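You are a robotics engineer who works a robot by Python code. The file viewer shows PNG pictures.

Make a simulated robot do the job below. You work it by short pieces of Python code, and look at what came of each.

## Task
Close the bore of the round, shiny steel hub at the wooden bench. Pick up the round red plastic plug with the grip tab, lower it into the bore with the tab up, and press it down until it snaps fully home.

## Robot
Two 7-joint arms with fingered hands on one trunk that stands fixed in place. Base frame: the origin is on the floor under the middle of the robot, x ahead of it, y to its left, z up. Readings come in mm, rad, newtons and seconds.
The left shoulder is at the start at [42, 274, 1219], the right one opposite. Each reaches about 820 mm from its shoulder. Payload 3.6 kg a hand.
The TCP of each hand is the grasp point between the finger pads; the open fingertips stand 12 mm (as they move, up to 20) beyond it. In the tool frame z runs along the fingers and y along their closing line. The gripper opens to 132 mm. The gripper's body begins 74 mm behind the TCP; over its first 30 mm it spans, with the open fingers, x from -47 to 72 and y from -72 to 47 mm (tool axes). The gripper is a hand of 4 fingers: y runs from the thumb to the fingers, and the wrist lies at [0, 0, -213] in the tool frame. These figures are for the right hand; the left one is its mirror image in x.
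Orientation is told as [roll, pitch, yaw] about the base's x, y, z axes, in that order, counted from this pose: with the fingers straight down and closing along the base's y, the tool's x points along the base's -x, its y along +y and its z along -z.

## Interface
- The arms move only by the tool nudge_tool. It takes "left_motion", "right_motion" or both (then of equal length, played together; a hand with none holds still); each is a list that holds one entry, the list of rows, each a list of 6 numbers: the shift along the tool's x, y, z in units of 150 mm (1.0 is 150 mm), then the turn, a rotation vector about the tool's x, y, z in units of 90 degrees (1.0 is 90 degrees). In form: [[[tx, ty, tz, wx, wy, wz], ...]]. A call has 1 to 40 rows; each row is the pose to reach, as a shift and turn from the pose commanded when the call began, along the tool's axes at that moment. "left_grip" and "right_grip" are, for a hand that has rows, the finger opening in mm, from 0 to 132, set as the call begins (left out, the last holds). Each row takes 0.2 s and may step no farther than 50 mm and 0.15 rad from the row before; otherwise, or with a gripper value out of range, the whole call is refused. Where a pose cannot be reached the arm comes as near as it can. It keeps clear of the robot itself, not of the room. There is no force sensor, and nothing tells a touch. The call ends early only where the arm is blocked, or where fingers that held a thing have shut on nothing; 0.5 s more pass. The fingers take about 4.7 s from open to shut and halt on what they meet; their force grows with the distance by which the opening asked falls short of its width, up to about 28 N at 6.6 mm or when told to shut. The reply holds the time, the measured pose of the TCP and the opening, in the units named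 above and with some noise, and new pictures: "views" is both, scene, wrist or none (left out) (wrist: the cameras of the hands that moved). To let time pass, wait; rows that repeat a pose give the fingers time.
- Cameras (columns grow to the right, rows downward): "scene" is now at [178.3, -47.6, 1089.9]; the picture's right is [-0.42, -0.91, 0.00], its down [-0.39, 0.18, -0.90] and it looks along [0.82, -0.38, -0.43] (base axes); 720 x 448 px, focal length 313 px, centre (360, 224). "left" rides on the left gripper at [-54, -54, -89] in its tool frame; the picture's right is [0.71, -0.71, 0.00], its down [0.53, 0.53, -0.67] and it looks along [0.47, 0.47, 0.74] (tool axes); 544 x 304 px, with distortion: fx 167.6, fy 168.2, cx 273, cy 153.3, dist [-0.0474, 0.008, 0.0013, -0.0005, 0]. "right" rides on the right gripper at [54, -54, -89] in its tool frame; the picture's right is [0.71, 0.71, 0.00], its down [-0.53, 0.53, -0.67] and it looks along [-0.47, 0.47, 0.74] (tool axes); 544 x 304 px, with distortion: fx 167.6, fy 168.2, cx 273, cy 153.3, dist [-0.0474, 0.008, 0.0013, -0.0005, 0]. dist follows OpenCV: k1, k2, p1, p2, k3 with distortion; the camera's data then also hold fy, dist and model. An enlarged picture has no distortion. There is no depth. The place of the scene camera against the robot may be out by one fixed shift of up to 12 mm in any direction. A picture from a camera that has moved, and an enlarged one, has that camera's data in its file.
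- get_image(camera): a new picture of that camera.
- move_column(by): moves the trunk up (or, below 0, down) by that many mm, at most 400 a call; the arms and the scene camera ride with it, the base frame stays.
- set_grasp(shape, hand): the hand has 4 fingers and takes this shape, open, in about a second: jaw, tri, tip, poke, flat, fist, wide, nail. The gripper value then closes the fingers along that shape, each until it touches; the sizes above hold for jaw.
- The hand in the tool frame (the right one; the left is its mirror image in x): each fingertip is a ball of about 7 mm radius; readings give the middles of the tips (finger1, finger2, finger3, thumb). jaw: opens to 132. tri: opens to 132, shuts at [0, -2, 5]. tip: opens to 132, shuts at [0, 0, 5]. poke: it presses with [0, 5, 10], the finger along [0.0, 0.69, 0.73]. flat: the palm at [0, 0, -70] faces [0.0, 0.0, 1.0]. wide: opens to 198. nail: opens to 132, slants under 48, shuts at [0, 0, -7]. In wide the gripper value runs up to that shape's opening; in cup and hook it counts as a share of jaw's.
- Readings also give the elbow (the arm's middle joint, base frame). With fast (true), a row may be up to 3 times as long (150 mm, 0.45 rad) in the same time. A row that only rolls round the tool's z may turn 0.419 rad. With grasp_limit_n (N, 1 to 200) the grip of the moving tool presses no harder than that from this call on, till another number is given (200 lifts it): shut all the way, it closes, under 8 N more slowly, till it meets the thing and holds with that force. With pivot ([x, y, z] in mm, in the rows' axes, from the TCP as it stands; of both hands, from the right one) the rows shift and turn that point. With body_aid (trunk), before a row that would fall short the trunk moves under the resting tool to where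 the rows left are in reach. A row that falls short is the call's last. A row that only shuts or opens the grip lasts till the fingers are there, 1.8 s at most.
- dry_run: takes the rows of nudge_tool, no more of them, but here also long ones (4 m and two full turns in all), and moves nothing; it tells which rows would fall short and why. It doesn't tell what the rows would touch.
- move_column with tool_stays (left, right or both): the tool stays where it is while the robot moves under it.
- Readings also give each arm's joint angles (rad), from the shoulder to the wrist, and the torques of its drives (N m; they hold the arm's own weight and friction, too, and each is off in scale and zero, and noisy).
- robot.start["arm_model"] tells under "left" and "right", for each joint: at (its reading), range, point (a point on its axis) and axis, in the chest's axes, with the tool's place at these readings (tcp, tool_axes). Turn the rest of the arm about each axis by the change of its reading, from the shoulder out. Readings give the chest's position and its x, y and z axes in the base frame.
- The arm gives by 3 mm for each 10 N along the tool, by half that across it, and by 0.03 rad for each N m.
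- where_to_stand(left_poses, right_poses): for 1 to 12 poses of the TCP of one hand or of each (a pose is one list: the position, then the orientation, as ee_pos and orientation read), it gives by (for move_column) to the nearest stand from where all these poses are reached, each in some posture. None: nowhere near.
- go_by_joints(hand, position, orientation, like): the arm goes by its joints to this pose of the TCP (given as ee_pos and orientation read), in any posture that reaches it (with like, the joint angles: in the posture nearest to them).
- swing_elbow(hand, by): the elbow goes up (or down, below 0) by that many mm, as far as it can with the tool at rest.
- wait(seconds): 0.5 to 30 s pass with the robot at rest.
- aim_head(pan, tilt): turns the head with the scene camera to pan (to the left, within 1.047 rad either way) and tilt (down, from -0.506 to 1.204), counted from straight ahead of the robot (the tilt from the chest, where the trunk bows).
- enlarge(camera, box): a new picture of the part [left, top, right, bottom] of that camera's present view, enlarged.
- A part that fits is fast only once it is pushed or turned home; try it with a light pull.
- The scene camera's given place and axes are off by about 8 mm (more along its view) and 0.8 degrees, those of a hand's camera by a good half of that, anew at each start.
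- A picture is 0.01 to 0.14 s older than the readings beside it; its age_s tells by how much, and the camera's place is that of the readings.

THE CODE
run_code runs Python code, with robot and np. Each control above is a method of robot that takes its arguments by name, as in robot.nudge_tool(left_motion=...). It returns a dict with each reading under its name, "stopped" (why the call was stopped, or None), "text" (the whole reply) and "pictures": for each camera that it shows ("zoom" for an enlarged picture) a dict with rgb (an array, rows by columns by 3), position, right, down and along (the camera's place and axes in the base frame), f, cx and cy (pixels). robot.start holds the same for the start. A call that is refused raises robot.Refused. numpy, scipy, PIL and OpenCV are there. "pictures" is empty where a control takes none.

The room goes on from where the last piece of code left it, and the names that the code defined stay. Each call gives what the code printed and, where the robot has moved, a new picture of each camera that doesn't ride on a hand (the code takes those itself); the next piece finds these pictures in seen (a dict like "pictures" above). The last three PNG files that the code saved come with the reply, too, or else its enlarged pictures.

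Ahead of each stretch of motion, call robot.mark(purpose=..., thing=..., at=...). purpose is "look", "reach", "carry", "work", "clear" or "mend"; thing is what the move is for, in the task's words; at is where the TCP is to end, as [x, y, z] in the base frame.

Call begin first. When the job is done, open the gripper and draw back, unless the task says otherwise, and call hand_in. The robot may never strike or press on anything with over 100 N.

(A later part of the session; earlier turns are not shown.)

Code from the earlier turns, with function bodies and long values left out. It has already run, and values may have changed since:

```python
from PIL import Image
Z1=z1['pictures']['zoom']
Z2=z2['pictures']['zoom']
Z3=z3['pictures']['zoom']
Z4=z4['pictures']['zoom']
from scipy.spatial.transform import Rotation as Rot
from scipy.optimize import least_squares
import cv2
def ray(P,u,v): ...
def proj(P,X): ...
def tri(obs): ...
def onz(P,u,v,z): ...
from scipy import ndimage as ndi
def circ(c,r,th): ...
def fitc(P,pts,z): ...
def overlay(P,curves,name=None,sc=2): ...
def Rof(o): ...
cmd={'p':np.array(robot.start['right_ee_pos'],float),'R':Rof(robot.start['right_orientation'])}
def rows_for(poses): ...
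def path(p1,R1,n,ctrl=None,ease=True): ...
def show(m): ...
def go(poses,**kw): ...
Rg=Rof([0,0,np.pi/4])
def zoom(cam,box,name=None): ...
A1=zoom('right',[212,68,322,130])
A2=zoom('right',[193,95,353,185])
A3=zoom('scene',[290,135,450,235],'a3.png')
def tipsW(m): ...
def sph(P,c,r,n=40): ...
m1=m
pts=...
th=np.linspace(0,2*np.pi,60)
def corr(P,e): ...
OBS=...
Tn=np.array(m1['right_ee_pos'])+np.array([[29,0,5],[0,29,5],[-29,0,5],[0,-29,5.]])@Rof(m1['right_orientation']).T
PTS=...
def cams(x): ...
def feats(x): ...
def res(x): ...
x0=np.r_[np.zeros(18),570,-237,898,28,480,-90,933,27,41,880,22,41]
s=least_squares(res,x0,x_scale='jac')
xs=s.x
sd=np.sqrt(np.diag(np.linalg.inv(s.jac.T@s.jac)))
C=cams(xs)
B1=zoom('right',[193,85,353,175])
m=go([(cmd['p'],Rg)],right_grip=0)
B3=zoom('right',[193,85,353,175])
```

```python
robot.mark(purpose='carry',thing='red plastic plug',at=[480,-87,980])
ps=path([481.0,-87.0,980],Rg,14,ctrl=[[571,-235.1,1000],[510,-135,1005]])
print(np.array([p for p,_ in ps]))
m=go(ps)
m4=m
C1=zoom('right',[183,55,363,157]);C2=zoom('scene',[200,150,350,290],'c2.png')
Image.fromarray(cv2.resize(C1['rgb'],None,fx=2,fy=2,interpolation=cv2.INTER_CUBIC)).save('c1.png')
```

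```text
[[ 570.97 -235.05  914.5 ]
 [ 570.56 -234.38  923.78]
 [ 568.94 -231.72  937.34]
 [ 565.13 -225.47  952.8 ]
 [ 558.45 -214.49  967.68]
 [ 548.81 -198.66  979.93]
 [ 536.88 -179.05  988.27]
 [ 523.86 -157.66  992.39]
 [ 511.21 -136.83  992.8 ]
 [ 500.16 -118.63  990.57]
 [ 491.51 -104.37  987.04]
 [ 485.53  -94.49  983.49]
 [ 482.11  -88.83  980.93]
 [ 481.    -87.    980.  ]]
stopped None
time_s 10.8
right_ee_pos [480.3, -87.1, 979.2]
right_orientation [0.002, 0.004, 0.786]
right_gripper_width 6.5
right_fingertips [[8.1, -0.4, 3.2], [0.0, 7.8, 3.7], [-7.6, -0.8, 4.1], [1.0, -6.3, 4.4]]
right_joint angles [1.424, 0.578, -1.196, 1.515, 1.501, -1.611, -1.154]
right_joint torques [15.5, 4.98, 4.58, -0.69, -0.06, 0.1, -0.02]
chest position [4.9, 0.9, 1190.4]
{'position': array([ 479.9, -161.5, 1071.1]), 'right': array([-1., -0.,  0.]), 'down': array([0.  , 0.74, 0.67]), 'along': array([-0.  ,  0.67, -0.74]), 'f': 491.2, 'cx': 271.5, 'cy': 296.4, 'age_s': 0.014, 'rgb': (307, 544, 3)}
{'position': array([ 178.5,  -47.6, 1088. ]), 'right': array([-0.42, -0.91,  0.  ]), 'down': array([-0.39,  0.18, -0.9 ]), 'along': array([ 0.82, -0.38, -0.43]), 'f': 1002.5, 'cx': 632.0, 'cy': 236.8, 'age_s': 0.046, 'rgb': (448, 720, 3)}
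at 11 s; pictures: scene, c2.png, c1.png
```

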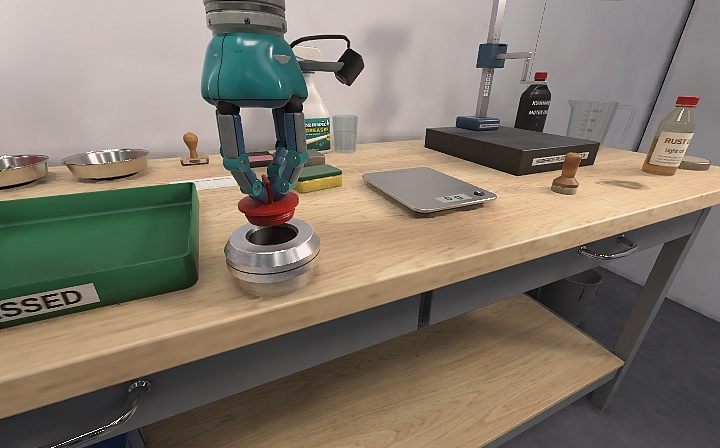

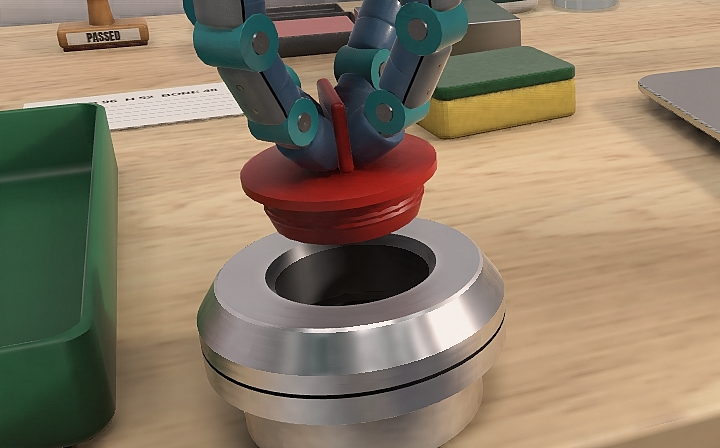

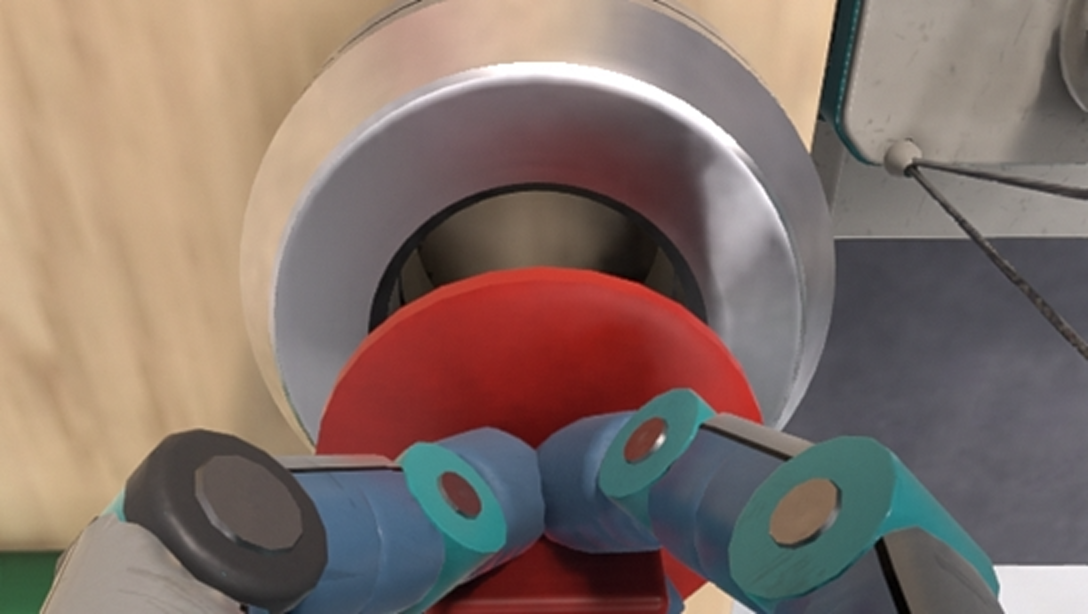

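```python
C=cams(xs)
C3=zoom('scene',[215,185,335,260])
Q1=corr(C1,C['h1']);Q2=corr(C2,C['s']);Q3=corr(C3,C['s'])
print('chamf hand',fitc(Q1,np.array([(369,325),(381,278),(415,231),(470,194),(540,182),(610,196),(665,234),(697,280),(707,318)])/2,932))
print('plug hand (lower rim)',fitc(Q1,np.array([(365,338),(420,296),(480,273),(540,266),(600,273),(660,295),(715,333)])/2,979.2-13.5-3))
print('chamf scene',fitc(Q2,[(265,277),(437,258),(340,306),(400,293),(290,300),(420,240),(280,256)],932))
print('plug bottom scene',fitc(Q2,[(277,229),(295,240),(330,245),(370,240),(400,228),(413,217)],979.2-13.5-16.6))
print('plug top scene',fitc(Q2,[(240,174),(437,155),(330,200),(270,194),(400,185),(260,152),(415,137)],979.2-13.5))
overlay(Q3,[circ([480.2,-86.75,932],26.7,th),circ([480.0,-86.9,965.7],28.7,th),circ([480.0,-86.9,949.1],22.4,th)],'o2.png')
overlay(Q1,[circ([480.2,-86.75,932],26.7,th),circ([480.0,-86.9,965.7],28.7,th)],'o1.png');
```

```text
{'position': array([ 178.5,  -47.6, 1088. ]), 'right': array([-0.42, -0.91,  0.  ]), 'down': array([-0.39,  0.18, -0.9 ]), 'along': array([ 0.82, -0.38, -0.43]), 'f': 1871.3, 'cx': 867.7, 'cy': 233.0, 'age_s': 0.046, 'rgb': (448, 720, 3)}
chamf hand (array([479.01, -85.72,  26.16]), np.float64(0.05570615925808912))
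plug hand (lower rim) (array([478.75, -83.59,  29.62]), np.float64(0.05811712584716048))
chamf scene (array([480.32, -87.1 ,  26.66]), np.float64(0.18759701472421675))
plug bottom scene (array([481.41, -86.98,  21.09]), np.float64(0.17218912336819547))
plug top scene (array([485.52, -88.03,  29.7 ]), np.float64(0.5433309140018951))
at 11 s; pictures: o2.png, o1.png
```

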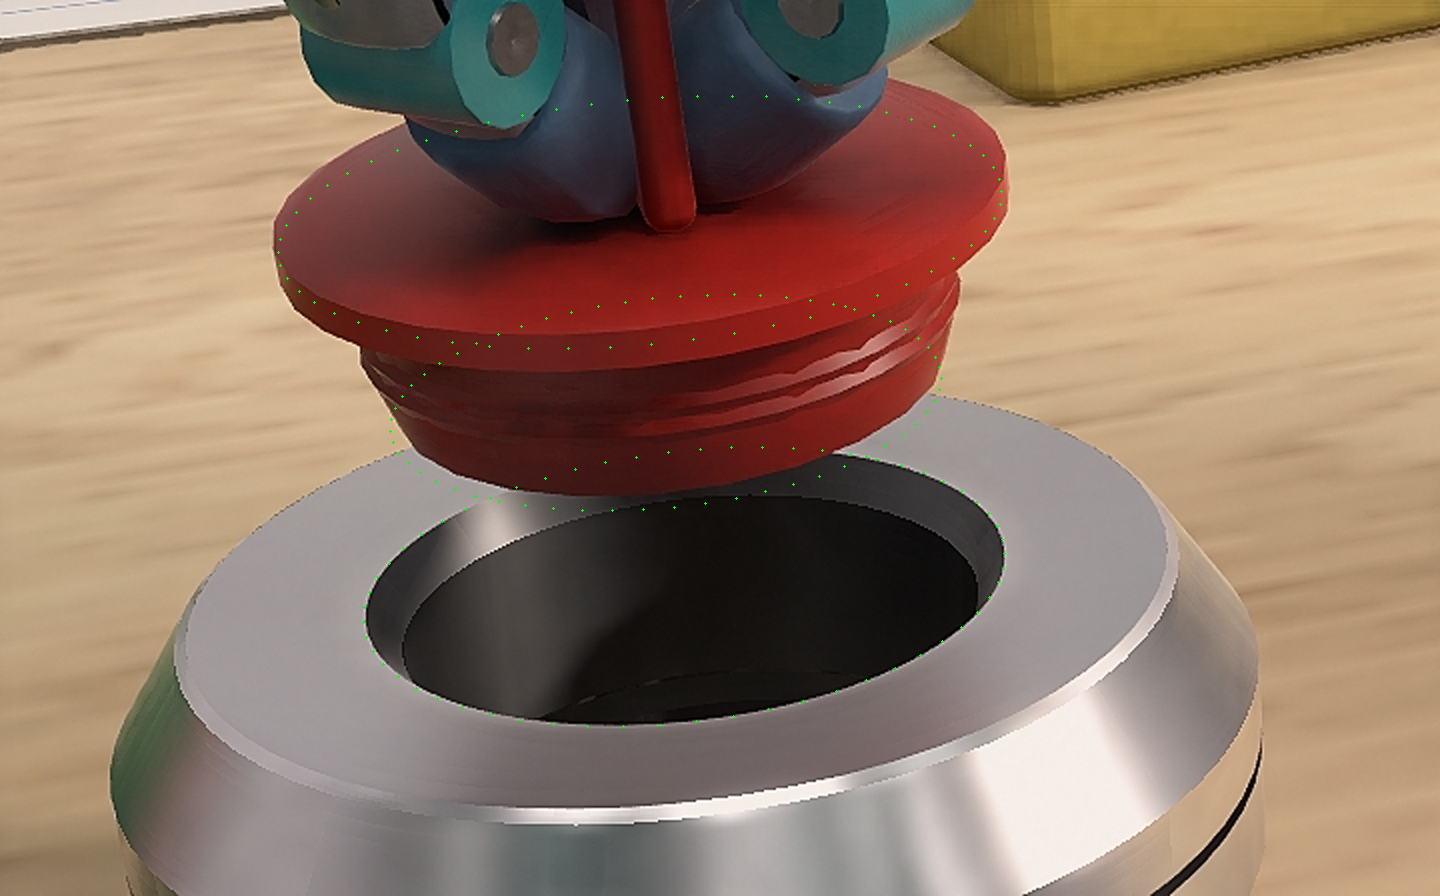

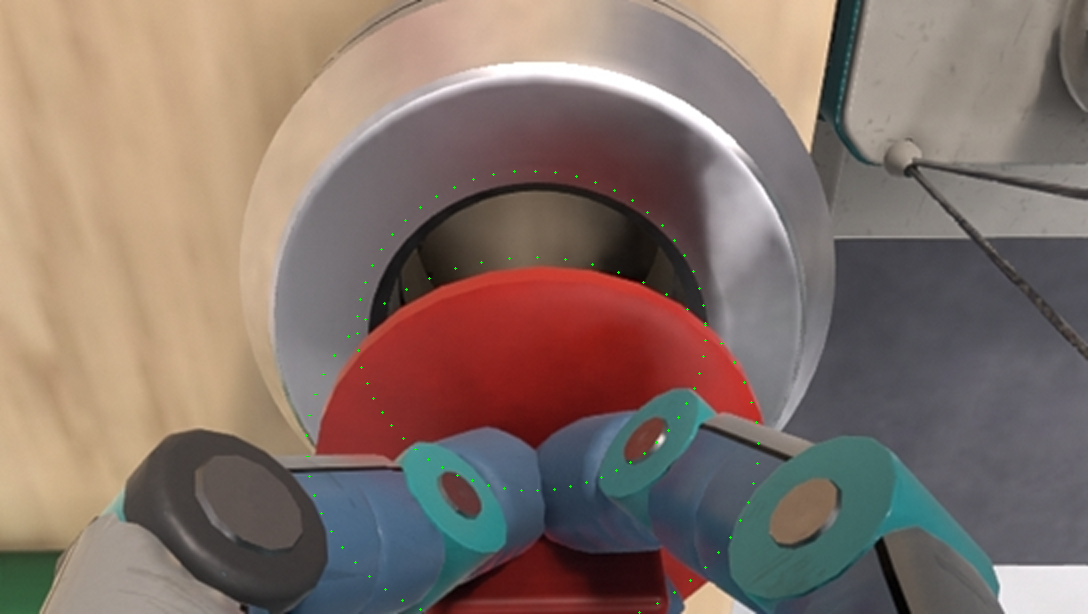

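```python
AM=robot.start['arm_model']['right']
def jac(m):
    q=np.array(m['right_joint angles'])-np.array(AM['at']);P=np.array(AM['point'],float);A=np.array(AM['axis'],float);t=np.array(AM['tcp'],float)
    for i in range(7):
        R=Rot.from_rotvec(A[i]/np.linalg.norm(A[i])*q[i]).as_matrix()
        for j in range(i+1,7): P[j]=P[i]+R@(P[j]-P[i]);A[j]=R@A[j]
        t=P[i]+R@(t-P[i])
    Cx=np.array(m['chest axes']).T
    return np.array([Cx@np.cross(A[i],(t-P[i])/1000) for i in range(7)])
def force(m,ref):
    d=np.array(m['right_joint torques'])-np.array(ref['right_joint torques'])
    w=np.array([1,1,1,1,3,3,3.])
    return np.linalg.lstsq(jac(m)*w[:,None],d*w,rcond=None)[0]
robot.mark(purpose='carry',thing='red plastic plug',at=[480,-87,949])
m=go(path([481.1,-87.1,948.0],Rg,9))
m5=m;print('force',force(m,m4))
D1=zoom('scene',[215,195,335,270]);D2=zoom('right',[183,70,363,172],'d2.png')
Image.fromarray(cv2.resize(D1['rgb'],None,fx=2,fy=2,interpolation=cv2.INTER_CUBIC)).save('d1.png')
```

```text
stopped None
time_s 12.7
right_ee_pos [481.1, -86.8, 950.1]
right_orientation [0.002, 0.002, 0.786]
right_gripper_width 6.5
right_fingertips [[8.1, -0.4, 3.2], [0.0, 7.8, 3.7], [-7.6, -0.8, 4.1], [1.0, -6.3, 4.4]]
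right_joint angles [1.375, 0.562, -1.222, 1.506, 1.454, -1.566, -1.161]
right_joint torques [13.16, 5.09, 3.72, -0.29, 0.05, -0.45, -0.06]
chest position [4.8, 1.2, 1190.4]
force [-1.75 -1.88 -2.98]
{'position': array([ 178.4,  -47.4, 1088.1]), 'right': array([-0.42, -0.91,  0.  ]), 'down': array([-0.39,  0.18, -0.9 ]), 'along': array([ 0.82, -0.38, -0.43]), 'f': 1871.3, 'cx': 867.7, 'cy': 173.2, 'age_s': 0.033, 'rgb': (448, 720, 3)}
{'position': array([ 480.2, -161.6, 1039.3]), 'right': array([-1., -0.,  0.]), 'down': array([0.  , 0.74, 0.67]), 'along': array([-0.  ,  0.67, -0.74]), 'f': 493.5, 'cx': 271.5, 'cy': 251.5, 'age_s': 0.034, 'rgb': (307, 544, 3)}
at 13 s; pictures: scene, d2.png, d1.png
```

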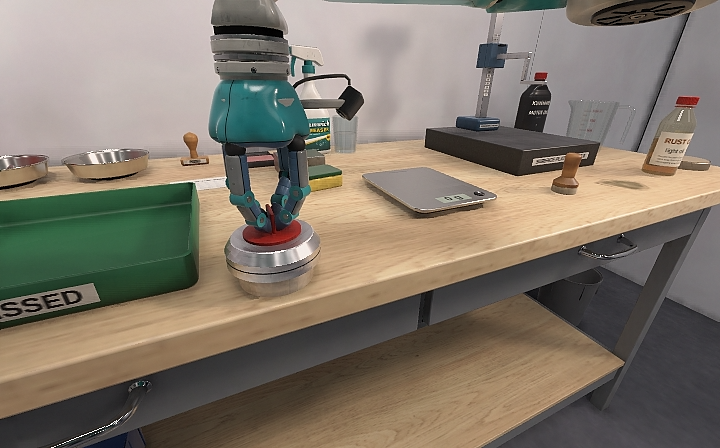

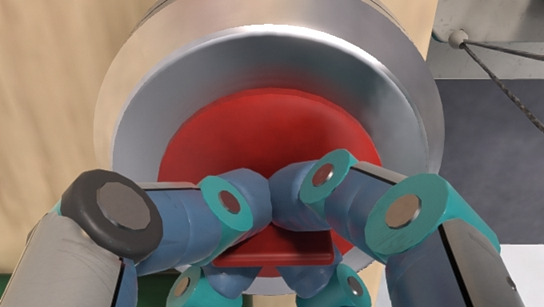

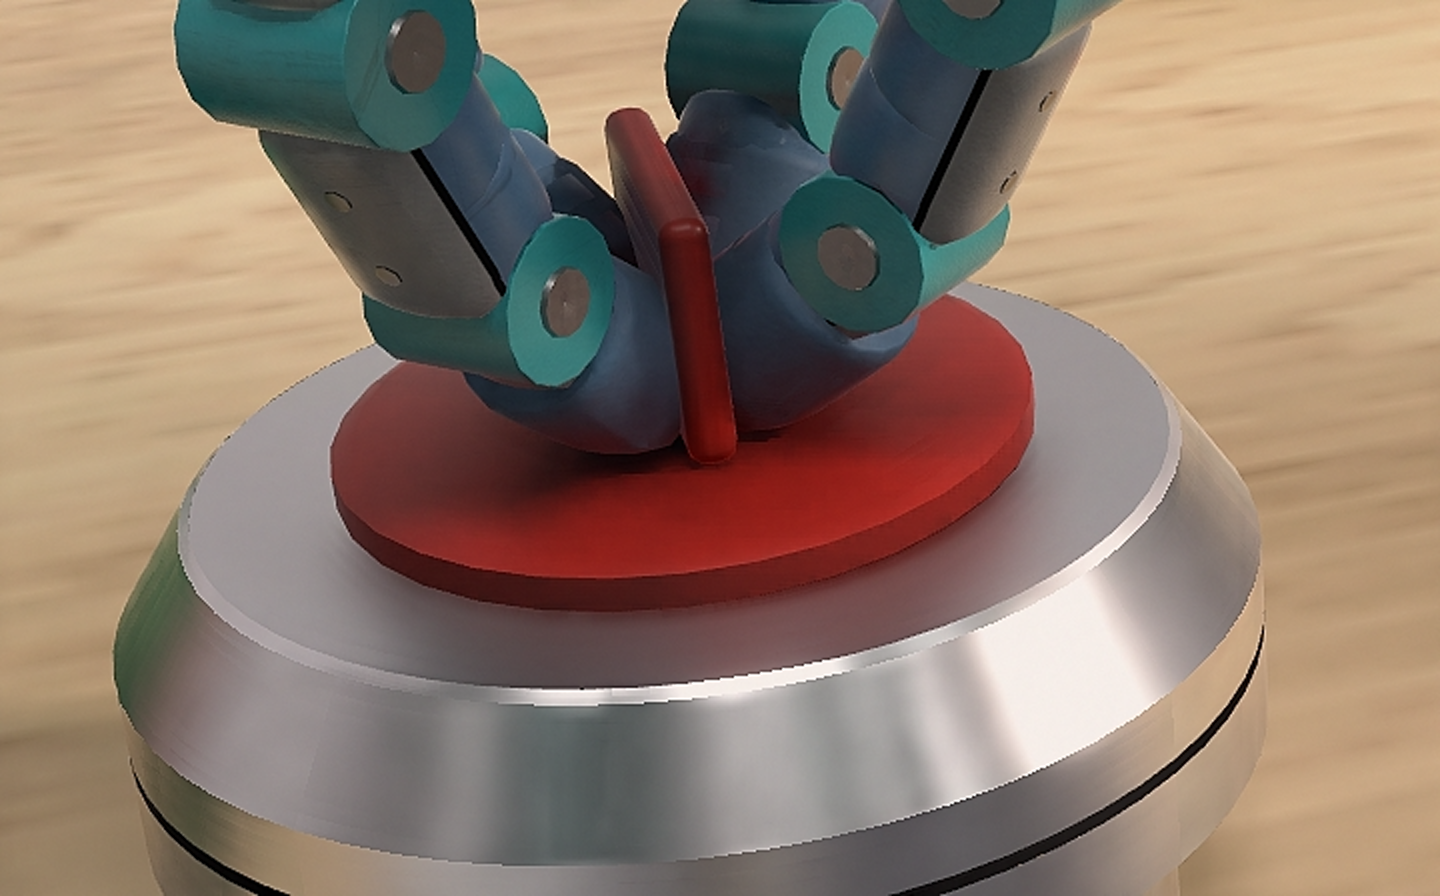

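```python
robot.mark(purpose='work',thing='red plastic plug',at=[481,-87,946])
m=go(path([481.1,-87.1,936.5],Rg,7))
m6=m;print('force',force(m,m4));print(m['text'][:200])
E1=zoom('scene',[215,195,335,270]);E2=zoom('right',[183,70,363,172],'d2.png')
Image.fromarray(cv2.resize(E1['rgb'],None,fx=2,fy=2,interpolation=cv2.INTER_CUBIC)).save('d1.png')
```

```text
stopped None
time_s 14.2
right_ee_pos [480.6, -87.5, 948.5]
right_orientation [-0.002, -0.01, 0.787]
right_gripper_width 6.6
right_fingertips [[8.1, -0.4, 3.2], [0.0, 7.8, 3.7], [-7.6, -0.8, 4.1], [1.0, -6.3, 4.4]]
right_joint angles [1.368, 0.564, -1.22, 1.508, 1.443, -1.557, -1.161]
right_joint torques [4.28, 0.98, -1.71, -0.93, -0.08, 0.6, -0.07]
chest position [1.9, -0.8, 1190.5]
force [  0.61   3.21 -25.39]
time_s: 14.2
left_ee_pos: [351.8, 31.0, 1241.3]
left_orientation: [0.0, -0.001, -0.001]
left_gripper_width: 132.0
left_shape: jaw
left_fingertips: [[-73.0, -0.2, 6.0], [-0.3, 72.7, 5.2], [72.7, -0.4, 
{'position': array([ 176.8,  -47.5, 1088.5]), 'right': array([-0.42, -0.91, -0.  ]), 'down': array([-0.39,  0.18, -0.9 ]), 'along': array([ 0.82, -0.38, -0.43]), 'f': 1871.3, 'cx': 867.7, 'cy': 173.2, 'age_s': 0.036, 'rgb': (448, 720, 3)}
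{'position': array([ 479.8, -161.9, 1038.7]), 'right': array([-1.  ,  0.  , -0.01]), 'down': array([-0.  ,  0.74,  0.67]), 'along': array([ 0.01,  0.67, -0.74]), 'f': 493.5, 'cx': 271.5, 'cy': 251.5, 'age_s': 0.037, 'rgb': (307, 544, 3)}
at 14 s; pictures: scene, d2.png, d1.png
```

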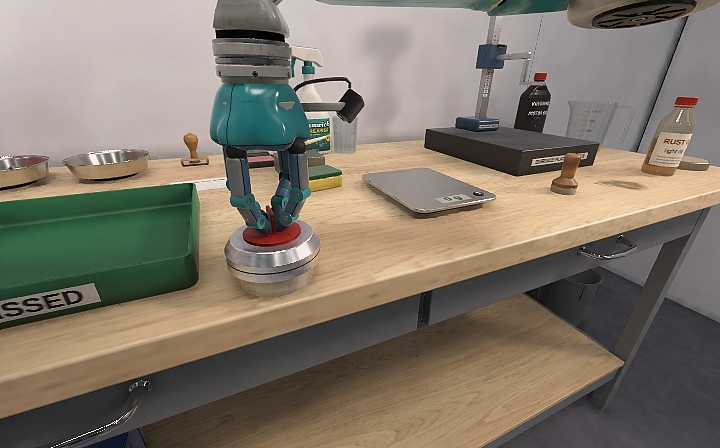

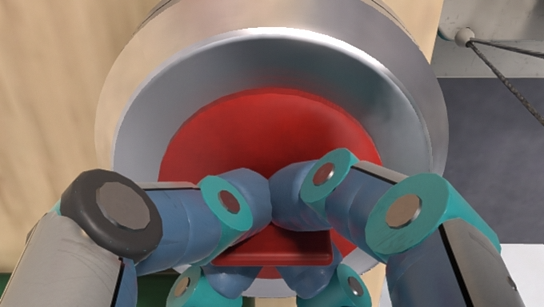

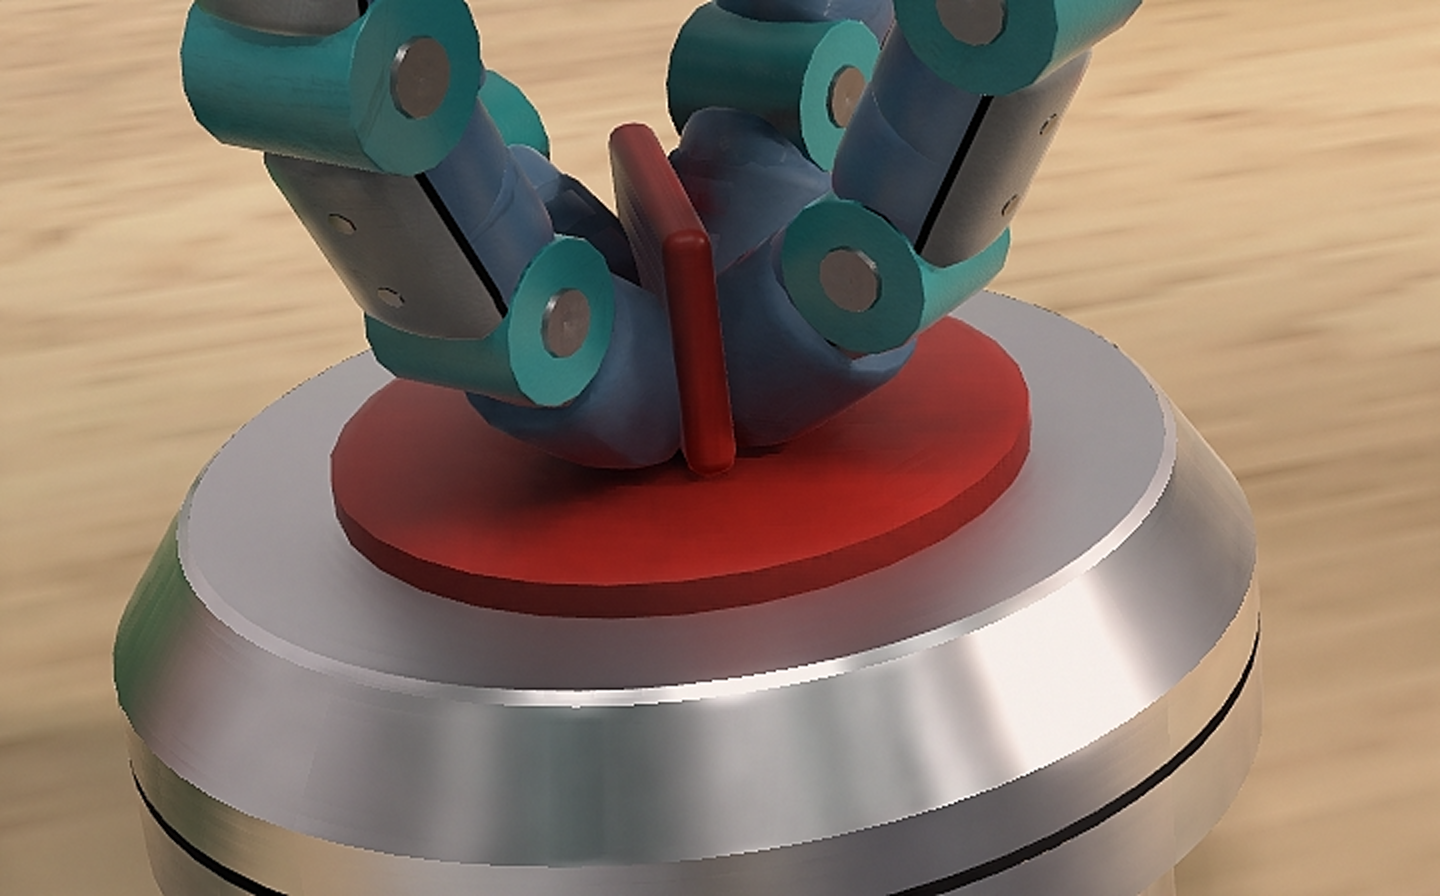

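```python
def edges(P,c,r,ths,w=5,chan='gray',sign=0):
    im=P['rgb'].astype(float)
    g=im.mean(2) if chan=='gray' else (im[...,0] if chan=='r' else (im[...,0]-im[...,1])/(im[...,0]+im[...,1]+1)*255)
    g=ndi.gaussian_filter(g,0.8)
    U=proj(P,circ(c,r,ths));U2=proj(P,circ(c,r,ths+1e-3));c0=proj(P,np.array(c,float))[0];out=[]
    for u,u2 in zip(U,U2):
        t=u2-u;t/=np.linalg.norm(t);n=np.array([t[1],-t[0]]);n*=np.sign(n@(u-c0))
        ss=np.arange(-w,w+.01,.1);pp=u+np.outer(ss,n)
        v=ndi.map_coordinates(g,[pp[:,1],pp[:,0]],order=3);d=np.gradient(v)
        k=np.argmax(np.abs(d) if sign==0 else sign*d);out.append(pp[k])
    return np.array(out)
def gap(P,name=None):
    Q=corr(P,C['s'])
    near=np.radians(np.linspace(110,235,40))
    eh=edges(Q,[480.2,-86.9,932],40.0,np.radians(np.linspace(150,215,25)),w=6,sign=1)
    el=edges(Q,[480.2,-86.9,933],28.7,near,w=10,chan='red',sign=-1)
    Xh=np.array([onz(Q,u,v,932) for u,v in eh])
    print('hub face near radius',np.median(np.hypot(Xh[:,0]-480.2,Xh[:,1]+86.9)))
    for z in (932,933,934,935):
        X=np.array([onz(Q,u,v,z) for u,v in el]);print(z,np.median(np.hypot(X[:,0]-480.2,X[:,1]+86.9)),fitc(Q,el,z))
    if name: overlay(Q,[circ([480.2,-86.9,932],40.2,th),circ([480.2,-86.9,932],28.7,th),circ([480.2,-86.9,935],28.7,th)],name)
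gap(D1);gap(E1,'o1.png')
eh=edges(Q3,[480.2,-86.9,932],40.0,np.radians(np.linspace(150,215,25)),w=6,sign=1)
Xh=np.array([onz(Q3,u,v,932) for u,v in eh]);print('ref',np.median(np.hypot(Xh[:,0]-480.2,Xh[:,1]+86.9)))
print(fitc(Q3,edges(Q3,[480.2,-86.9,932],26.7,np.radians(np.linspace(50,310,60)),w=4,sign=1),932))
E3=zoom('scene',[238,215,308,260]);Image.fromarray(cv2.resize(E3['rgb'],None,fx=2,fy=2,interpolation=cv2.INTER_CUBIC)).save('d1.png')
```

```text
hub face near radius 39.811080151281
932 27.52158507524404 (array([481.75, -86.68,  28.82]), np.float64(0.0662791077198445))
933 29.173115630145134 (array([479.69, -86.41,  28.62]), np.float64(0.06582451225331015))
934 30.750002604484695 (array([477.62, -86.15,  28.43]), np.float64(0.06536991738150381))
935 32.37034589445214 (array([475.56, -85.88,  28.23]), np.float64(0.06491532309744144))
hub face near radius 39.819578852851194
932 28.301503461334253 (array([481.14, -87.03,  29.11]), np.float64(0.04998026832901335))
933 29.87977173943282 (array([479.07, -86.76,  28.92]), np.float64(0.049638397043287916))
934 31.47414111893052 (array([477.  , -86.49,  28.72]), np.float64(0.049296526642364294))
935 33.11177105582091 (array([474.94, -86.23,  28.52]), np.float64(0.048954657113828924))
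ref 39.82709148542991
(array([480.22, -86.8 ,  26.54]), np.float64(0.08910746895005443))
{'position': array([ 176.8,  -47.5, 1088.5]), 'right': array([-0.42, -0.91, -0.  ]), 'down': array([-0.39,  0.18, -0.9 ]), 'along': array([ 0.82, -0.38, -0.43]), 'f': 3118.9, 'cx': 1226.1, 'cy': 89.6, 'age_s': 0.036, 'rgb': (448, 720, 3)}
at 14 s; pictures: o1.png, d1.png
```

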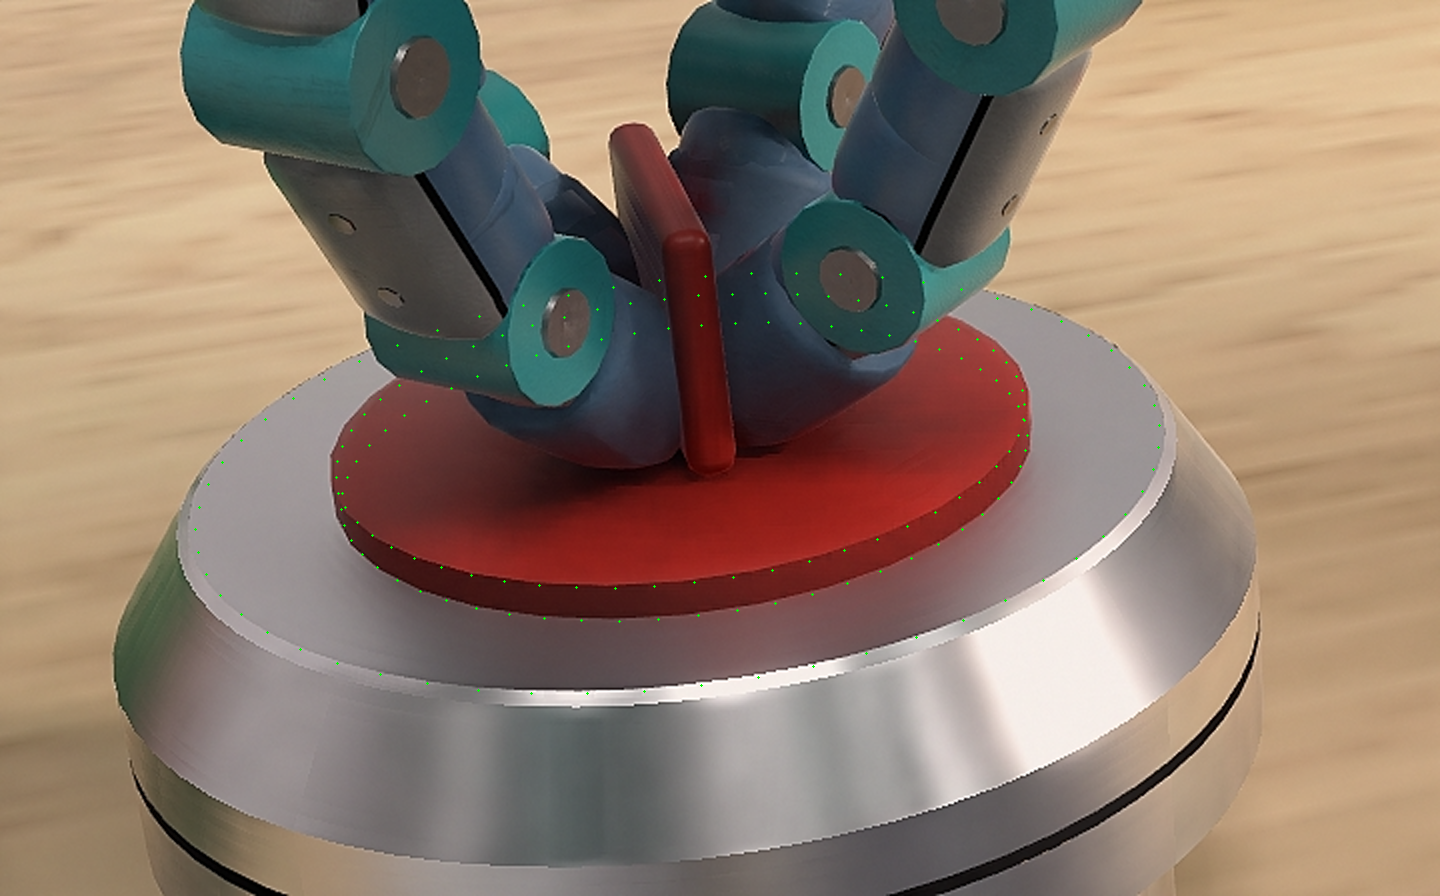

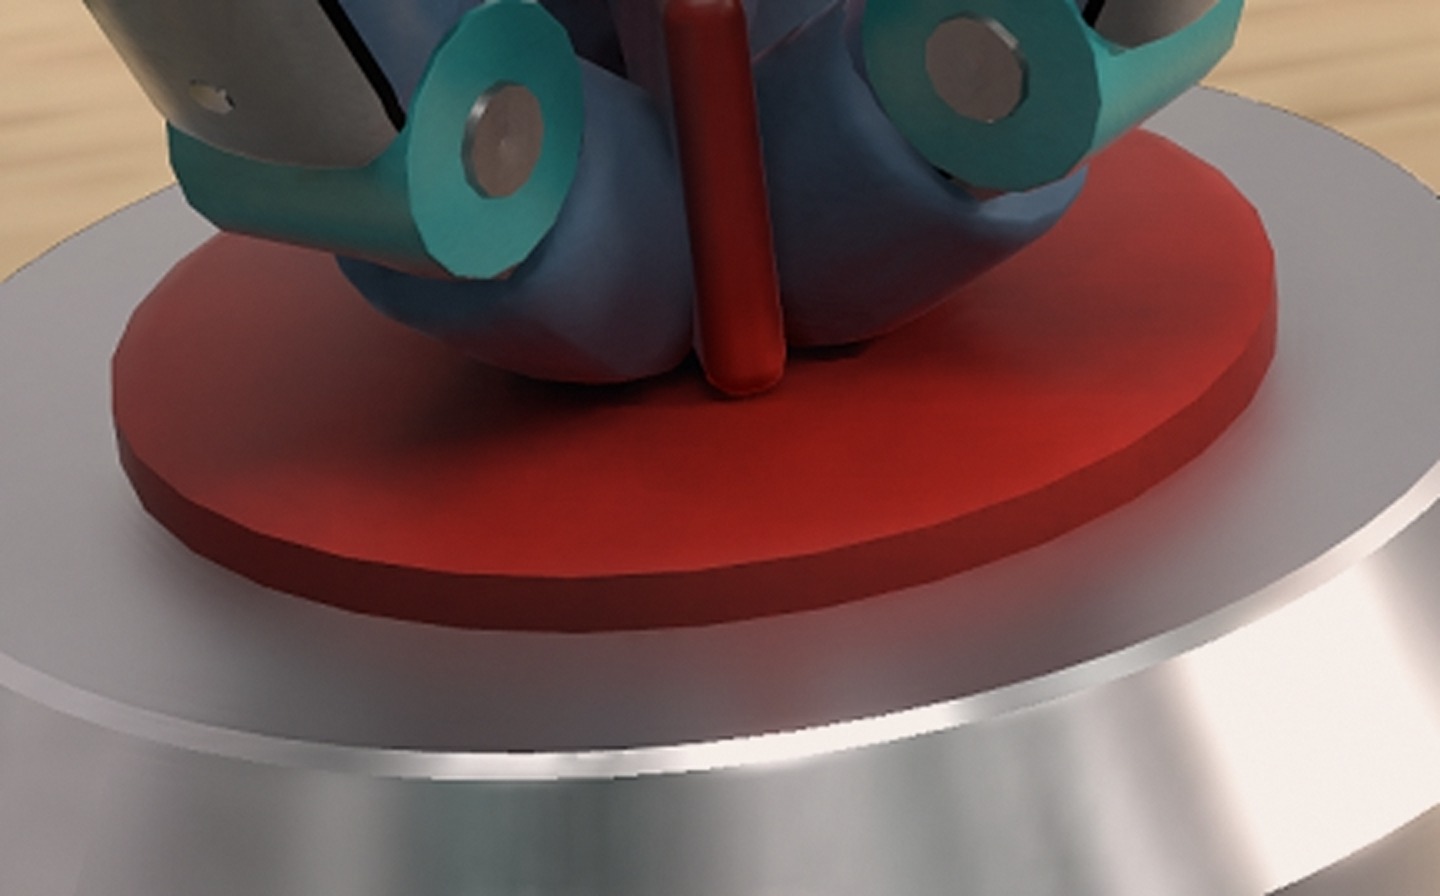

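```python
robot.mark(purpose='work',thing='red plastic plug',at=[481,-87,947])
m=go(path([481.1,-87.1,930.5],Rg,4))
m7=m;print('force',force(m,m4))
F1=zoom('scene',[215,195,335,270]);gap(F1)
F3=zoom('scene',[238,215,308,260]);Image.fromarray(cv2.resize(F3['rgb'],None,fx=2,fy=2,interpolation=cv2.INTER_CUBIC)).save('d1.png')
```

```text
stopped None
time_s 15.1
right_ee_pos [480.6, -87.5, 948.4]
right_orientation [-0.004, -0.011, 0.784]
right_gripper_width 6.6
right_fingertips [[8.1, -0.4, 3.2], [0.0, 7.8, 3.7], [-7.6, -0.8, 4.1], [1.0, -6.3, 4.4]]
right_joint angles [1.368, 0.564, -1.22, 1.506, 1.44, -1.555, -1.162]
right_joint torques [0.92, -0.64, -3.99, -0.91, 0.05, 0.91, -0.02]
chest position [1.4, -0.4, 1191.5]
force [  0.71   4.97 -33.63]
{'position': array([ 176. ,  -47.6, 1088.7]), 'right': array([-0.42, -0.91, -0.  ]), 'down': array([-0.39,  0.18, -0.91]), 'along': array([ 0.82, -0.38, -0.43]), 'f': 1871.3, 'cx': 867.7, 'cy': 173.2, 'age_s': 0.038, 'rgb': (448, 720, 3)}
hub face near radius 39.64470862948239
932 28.167675861061266 (array([481.32, -87.01,  29.14]), np.float64(0.05791882576408388))
933 29.736159857131966 (array([479.25, -86.75,  28.94]), np.float64(0.05752323276181698))
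934 31.341479032416572 (array([477.18, -86.48,  28.74]), np.float64(0.05712763978882501))
935 32.96708743454453 (array([475.11, -86.22,  28.54]), np.float64(0.056732046846603885))
{'position': array([ 176. ,  -47.6, 1088.7]), 'right': array([-0.42, -0.91, -0.  ]), 'down': array([-0.39,  0.18, -0.91]), 'along': array([ 0.82, -0.38, -0.43]), 'f': 3118.9, 'cx': 1226.1, 'cy': 89.6, 'age_s': 0.038, 'rgb': (448, 720, 3)}
at 15 s; pictures: scene, d1.png
```

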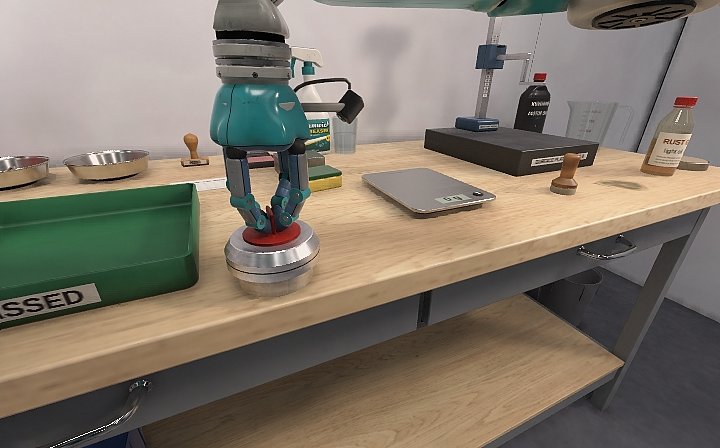

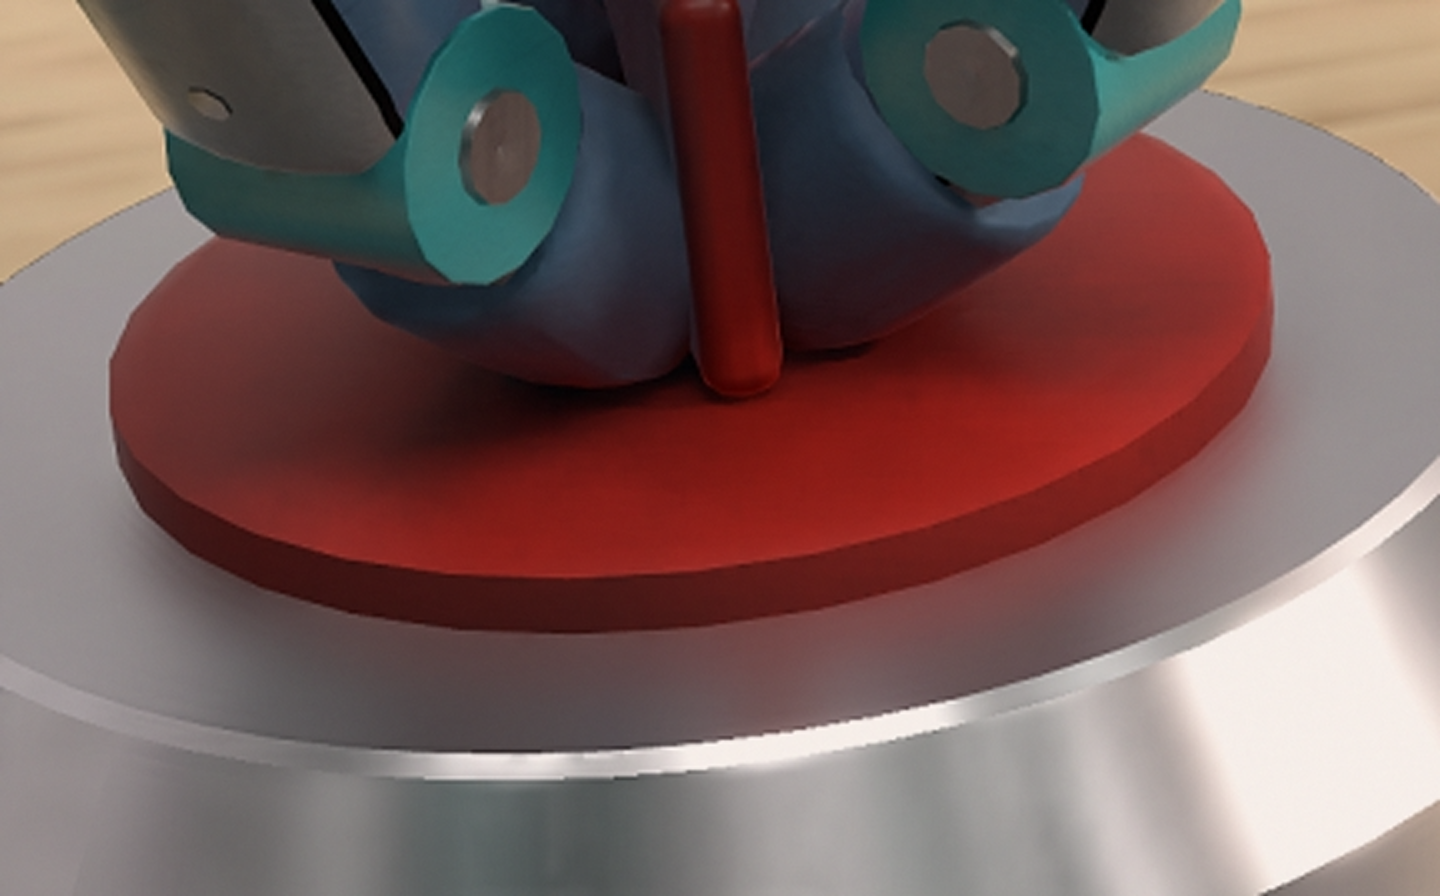

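```python
robot.mark(purpose='work',thing='red plastic plug',at=[481,-87,953])
m=go(path([481.1,-87.1,953.3],Rg,7))
m8=m;print('force',force(m,m4))
G1=zoom('scene',[215,195,335,270]);gap(G1)
G2=zoom('right',[183,70,363,172],'d2.png')
G3=zoom('scene',[238,215,308,260]);Image.fromarray(cv2.resize(G3['rgb'],None,fx=2,fy=2,interpolation=cv2.INTER_CUBIC)).save('d1.png')
```

```text
stopped None
time_s 16.9
right_ee_pos [480.1, -87.2, 954.4]
right_orientation [-0.001, -0.003, 0.786]
right_gripper_width 6.5
right_fingertips [[8.1, -0.4, 3.2], [0.0, 7.8, 3.7], [-7.6, -0.8, 4.1], [1.0, -6.3, 4.4]]
right_joint angles [1.377, 0.567, -1.213, 1.52, 1.45, -1.573, -1.152]
right_joint torques [15.44, 4.4, 4.65, -0.03, 0.4, -0.43, -0.06]
chest position [4.8, -0.0, 1189.6]
force [-3.14 -1.05  1.52]
{'position': array([ 178.1,  -47.4, 1088.1]), 'right': array([-0.42, -0.91,  0.  ]), 'down': array([-0.39,  0.18, -0.9 ]), 'along': array([ 0.82, -0.38, -0.43]), 'f': 1871.3, 'cx': 867.7, 'cy': 173.2, 'age_s': 0.024, 'rgb': (448, 720, 3)}
hub face near radius 40.66786532921393
932 26.850172427647166 (array([479.77, -87.34,  26.73]), np.float64(0.4950006785164869))
933 28.456910887621362 (array([477.72, -87.07,  26.55]), np.float64(0.49148587606638944))
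934 29.924284063691086 (array([475.67, -86.8 ,  26.37]), np.float64(0.4879720862958762))
935 31.510337086005073 (array([473.61, -86.53,  26.18]), np.float64(0.484459250907914))
{'position': array([ 478.7, -161.5, 1043.1]), 'right': array([-1.  ,  0.  , -0.01]), 'down': array([-0.  ,  0.74,  0.67]), 'along': array([ 0.01,  0.67, -0.74]), 'f': 493.5, 'cx': 271.5, 'cy': 251.5, 'age_s': 0.025, 'rgb': (307, 544, 3)}
{'position': array([ 178.1,  -47.4, 1088.1]), 'right': array([-0.42, -0.91,  0.  ]), 'down': array([-0.39,  0.18, -0.9 ]), 'along': array([ 0.82, -0.38, -0.43]), 'f': 3118.9, 'cx': 1226.1, 'cy': 89.6, 'age_s': 0.024, 'rgb': (448, 720, 3)}
at 17 s; pictures: scene, d2.png, d1.png
```

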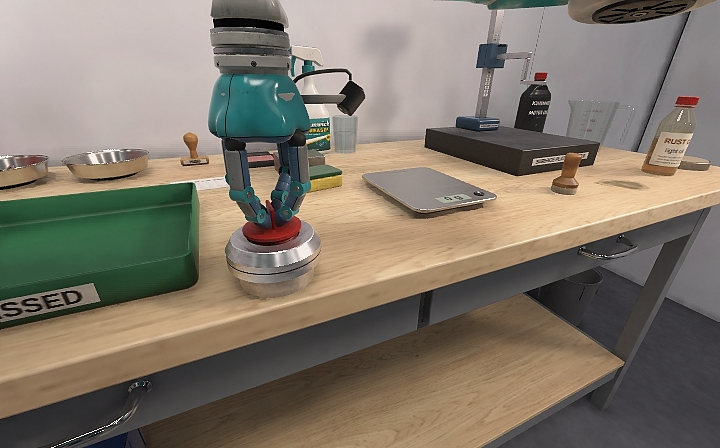

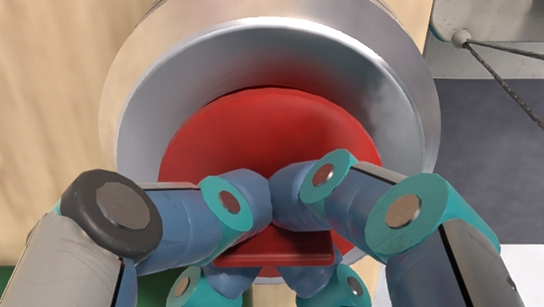

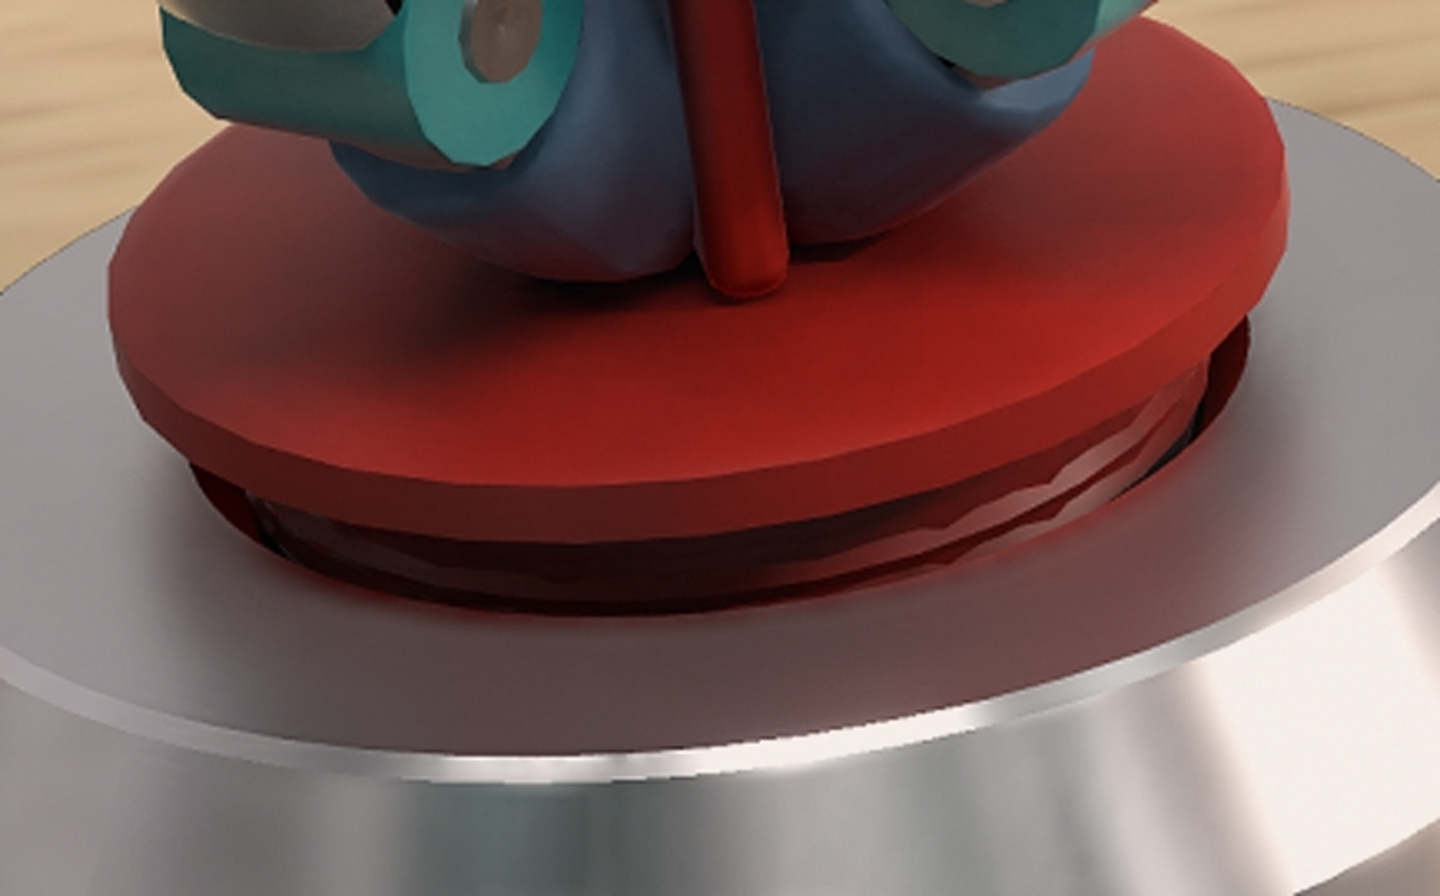

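```python
def flange(P):
    # height of the flange's near lower edge over the hub face, taking it as concentric
    Q=corr(P,C['s']);im=ndi.gaussian_filter(P['rgb'].astype(float),(0.7,3,0))
    u=int(proj(Q,[480.2-29,-86.9+3.7,932])[0,0])
    col=im[:,u];d=np.abs(np.gradient(col,axis=0)).sum(1)
    pk=[v for v in range(200,420) if d[v]>4 and d[v]==d[v-3:v+4].max()]
    o=[]
    for v in pk:
        oo,dd=ray(Q,u,v);t=(480.2-28.8-oo[0])/dd[0];o.append((v,round(float((oo+dd*t)[2]-932),2),col[v-3].round().tolist(),col[v+3].round().tolist()))
    for x in o: print(x)
print('F');flange(F3);print('G');flange(G3)
Rp=Rof([0.008,0,np.pi/4])
robot.mark(purpose='mend',thing='red plastic plug',at=[481,-87,950])
up=path([481.1,-86.9,968],Rp,5)
dn=[(np.array([481.1,-86.9,968+(949.8-968)*(0.5-0.5*np.cos(np.pi*i/7))]),Rp) for i in range(1,8)]
m=go(up+dn)
m9=m;print('force',force(m,m4))
H3=zoom('scene',[238,215,308,260]);flange(H3);Image.fromarray(cv2.resize(H3['rgb'],None,fx=2,fy=2,interpolation=cv2.INTER_CUBIC)).save('d1.png')
```

```text
F
(201, 12.03, [59.0, 6.0, 4.0], [104.0, 18.0, 13.0])
(282, 3.52, [154.0, 42.0, 36.0], [92.0, 26.0, 23.0])
(310, 0.54, [82.0, 26.0, 23.0], [115.0, 69.0, 67.0])
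(369, -5.83, [114.0, 94.0, 95.0], [246.0, 238.0, 233.0])
(383, -7.36, [245.0, 237.0, 232.0], [177.0, 171.0, 171.0])
G
(235, 8.08, [155.0, 42.0, 37.0], [99.0, 25.0, 21.0])
(264, 5.04, [97.0, 26.0, 23.0], [33.0, 13.0, 13.0])
(295, 1.76, [40.0, 11.0, 10.0], [24.0, 4.0, 4.0])
(303, 0.91, [26.0, 4.0, 3.0], [81.0, 50.0, 48.0])
(312, -0.05, [80.0, 52.0, 51.0], [85.0, 64.0, 63.0])
(371, -6.39, [107.0, 86.0, 86.0], [246.0, 238.0, 233.0])
(385, -7.91, [245.0, 238.0, 233.0], [168.0, 162.0, 162.0])
stopped None
time_s 19.6
right_ee_pos [479.5, -85.7, 950.1]
right_orientation [0.004, 0.001, 0.785]
right_gripper_width 6.5
right_fingertips [[8.1, -0.4, 3.2], [0.0, 7.8, 3.7], [-7.6, -0.8, 4.1], [1.0, -6.3, 4.4]]
right_joint angles [1.37, 0.56, -1.211, 1.504, 1.452, -1.574, -1.162]
right_joint torques [14.92, 4.22, 4.75, -0.09, -0.05, 0.32, -0.02]
chest position [5.1, -0.2, 1189.5]
force [-0.01  1.28 -1.18]
{'position': array([ 178.4,  -47.6, 1088. ]), 'right': array([-0.42, -0.91,  0.  ]), 'down': array([-0.39,  0.18, -0.9 ]), 'along': array([ 0.82, -0.38, -0.43]), 'f': 3118.9, 'cx': 1226.1, 'cy': 89.6, 'age_s': 0.046, 'rgb': (448, 720, 3)}
(257, 5.75, [150.0, 36.0, 30.0], [156.0, 41.0, 36.0])
(263, 5.12, [156.0, 41.0, 36.0], [96.0, 26.0, 22.0])
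(292, 2.06, [92.0, 27.0, 24.0], [17.0, 4.0, 3.0])
(304, 0.79, [15.0, 4.0, 4.0], [66.0, 28.0, 26.0])
(310, 0.15, [66.0, 28.0, 26.0], [88.0, 57.0, 56.0])
(371, -6.4, [110.0, 89.0, 90.0], [246.0, 238.0, 233.0])
(384, -7.81, [246.0, 238.0, 233.0], [169.0, 165.0, 163.0])
at 20 s; pictures: scene, d1.png
```

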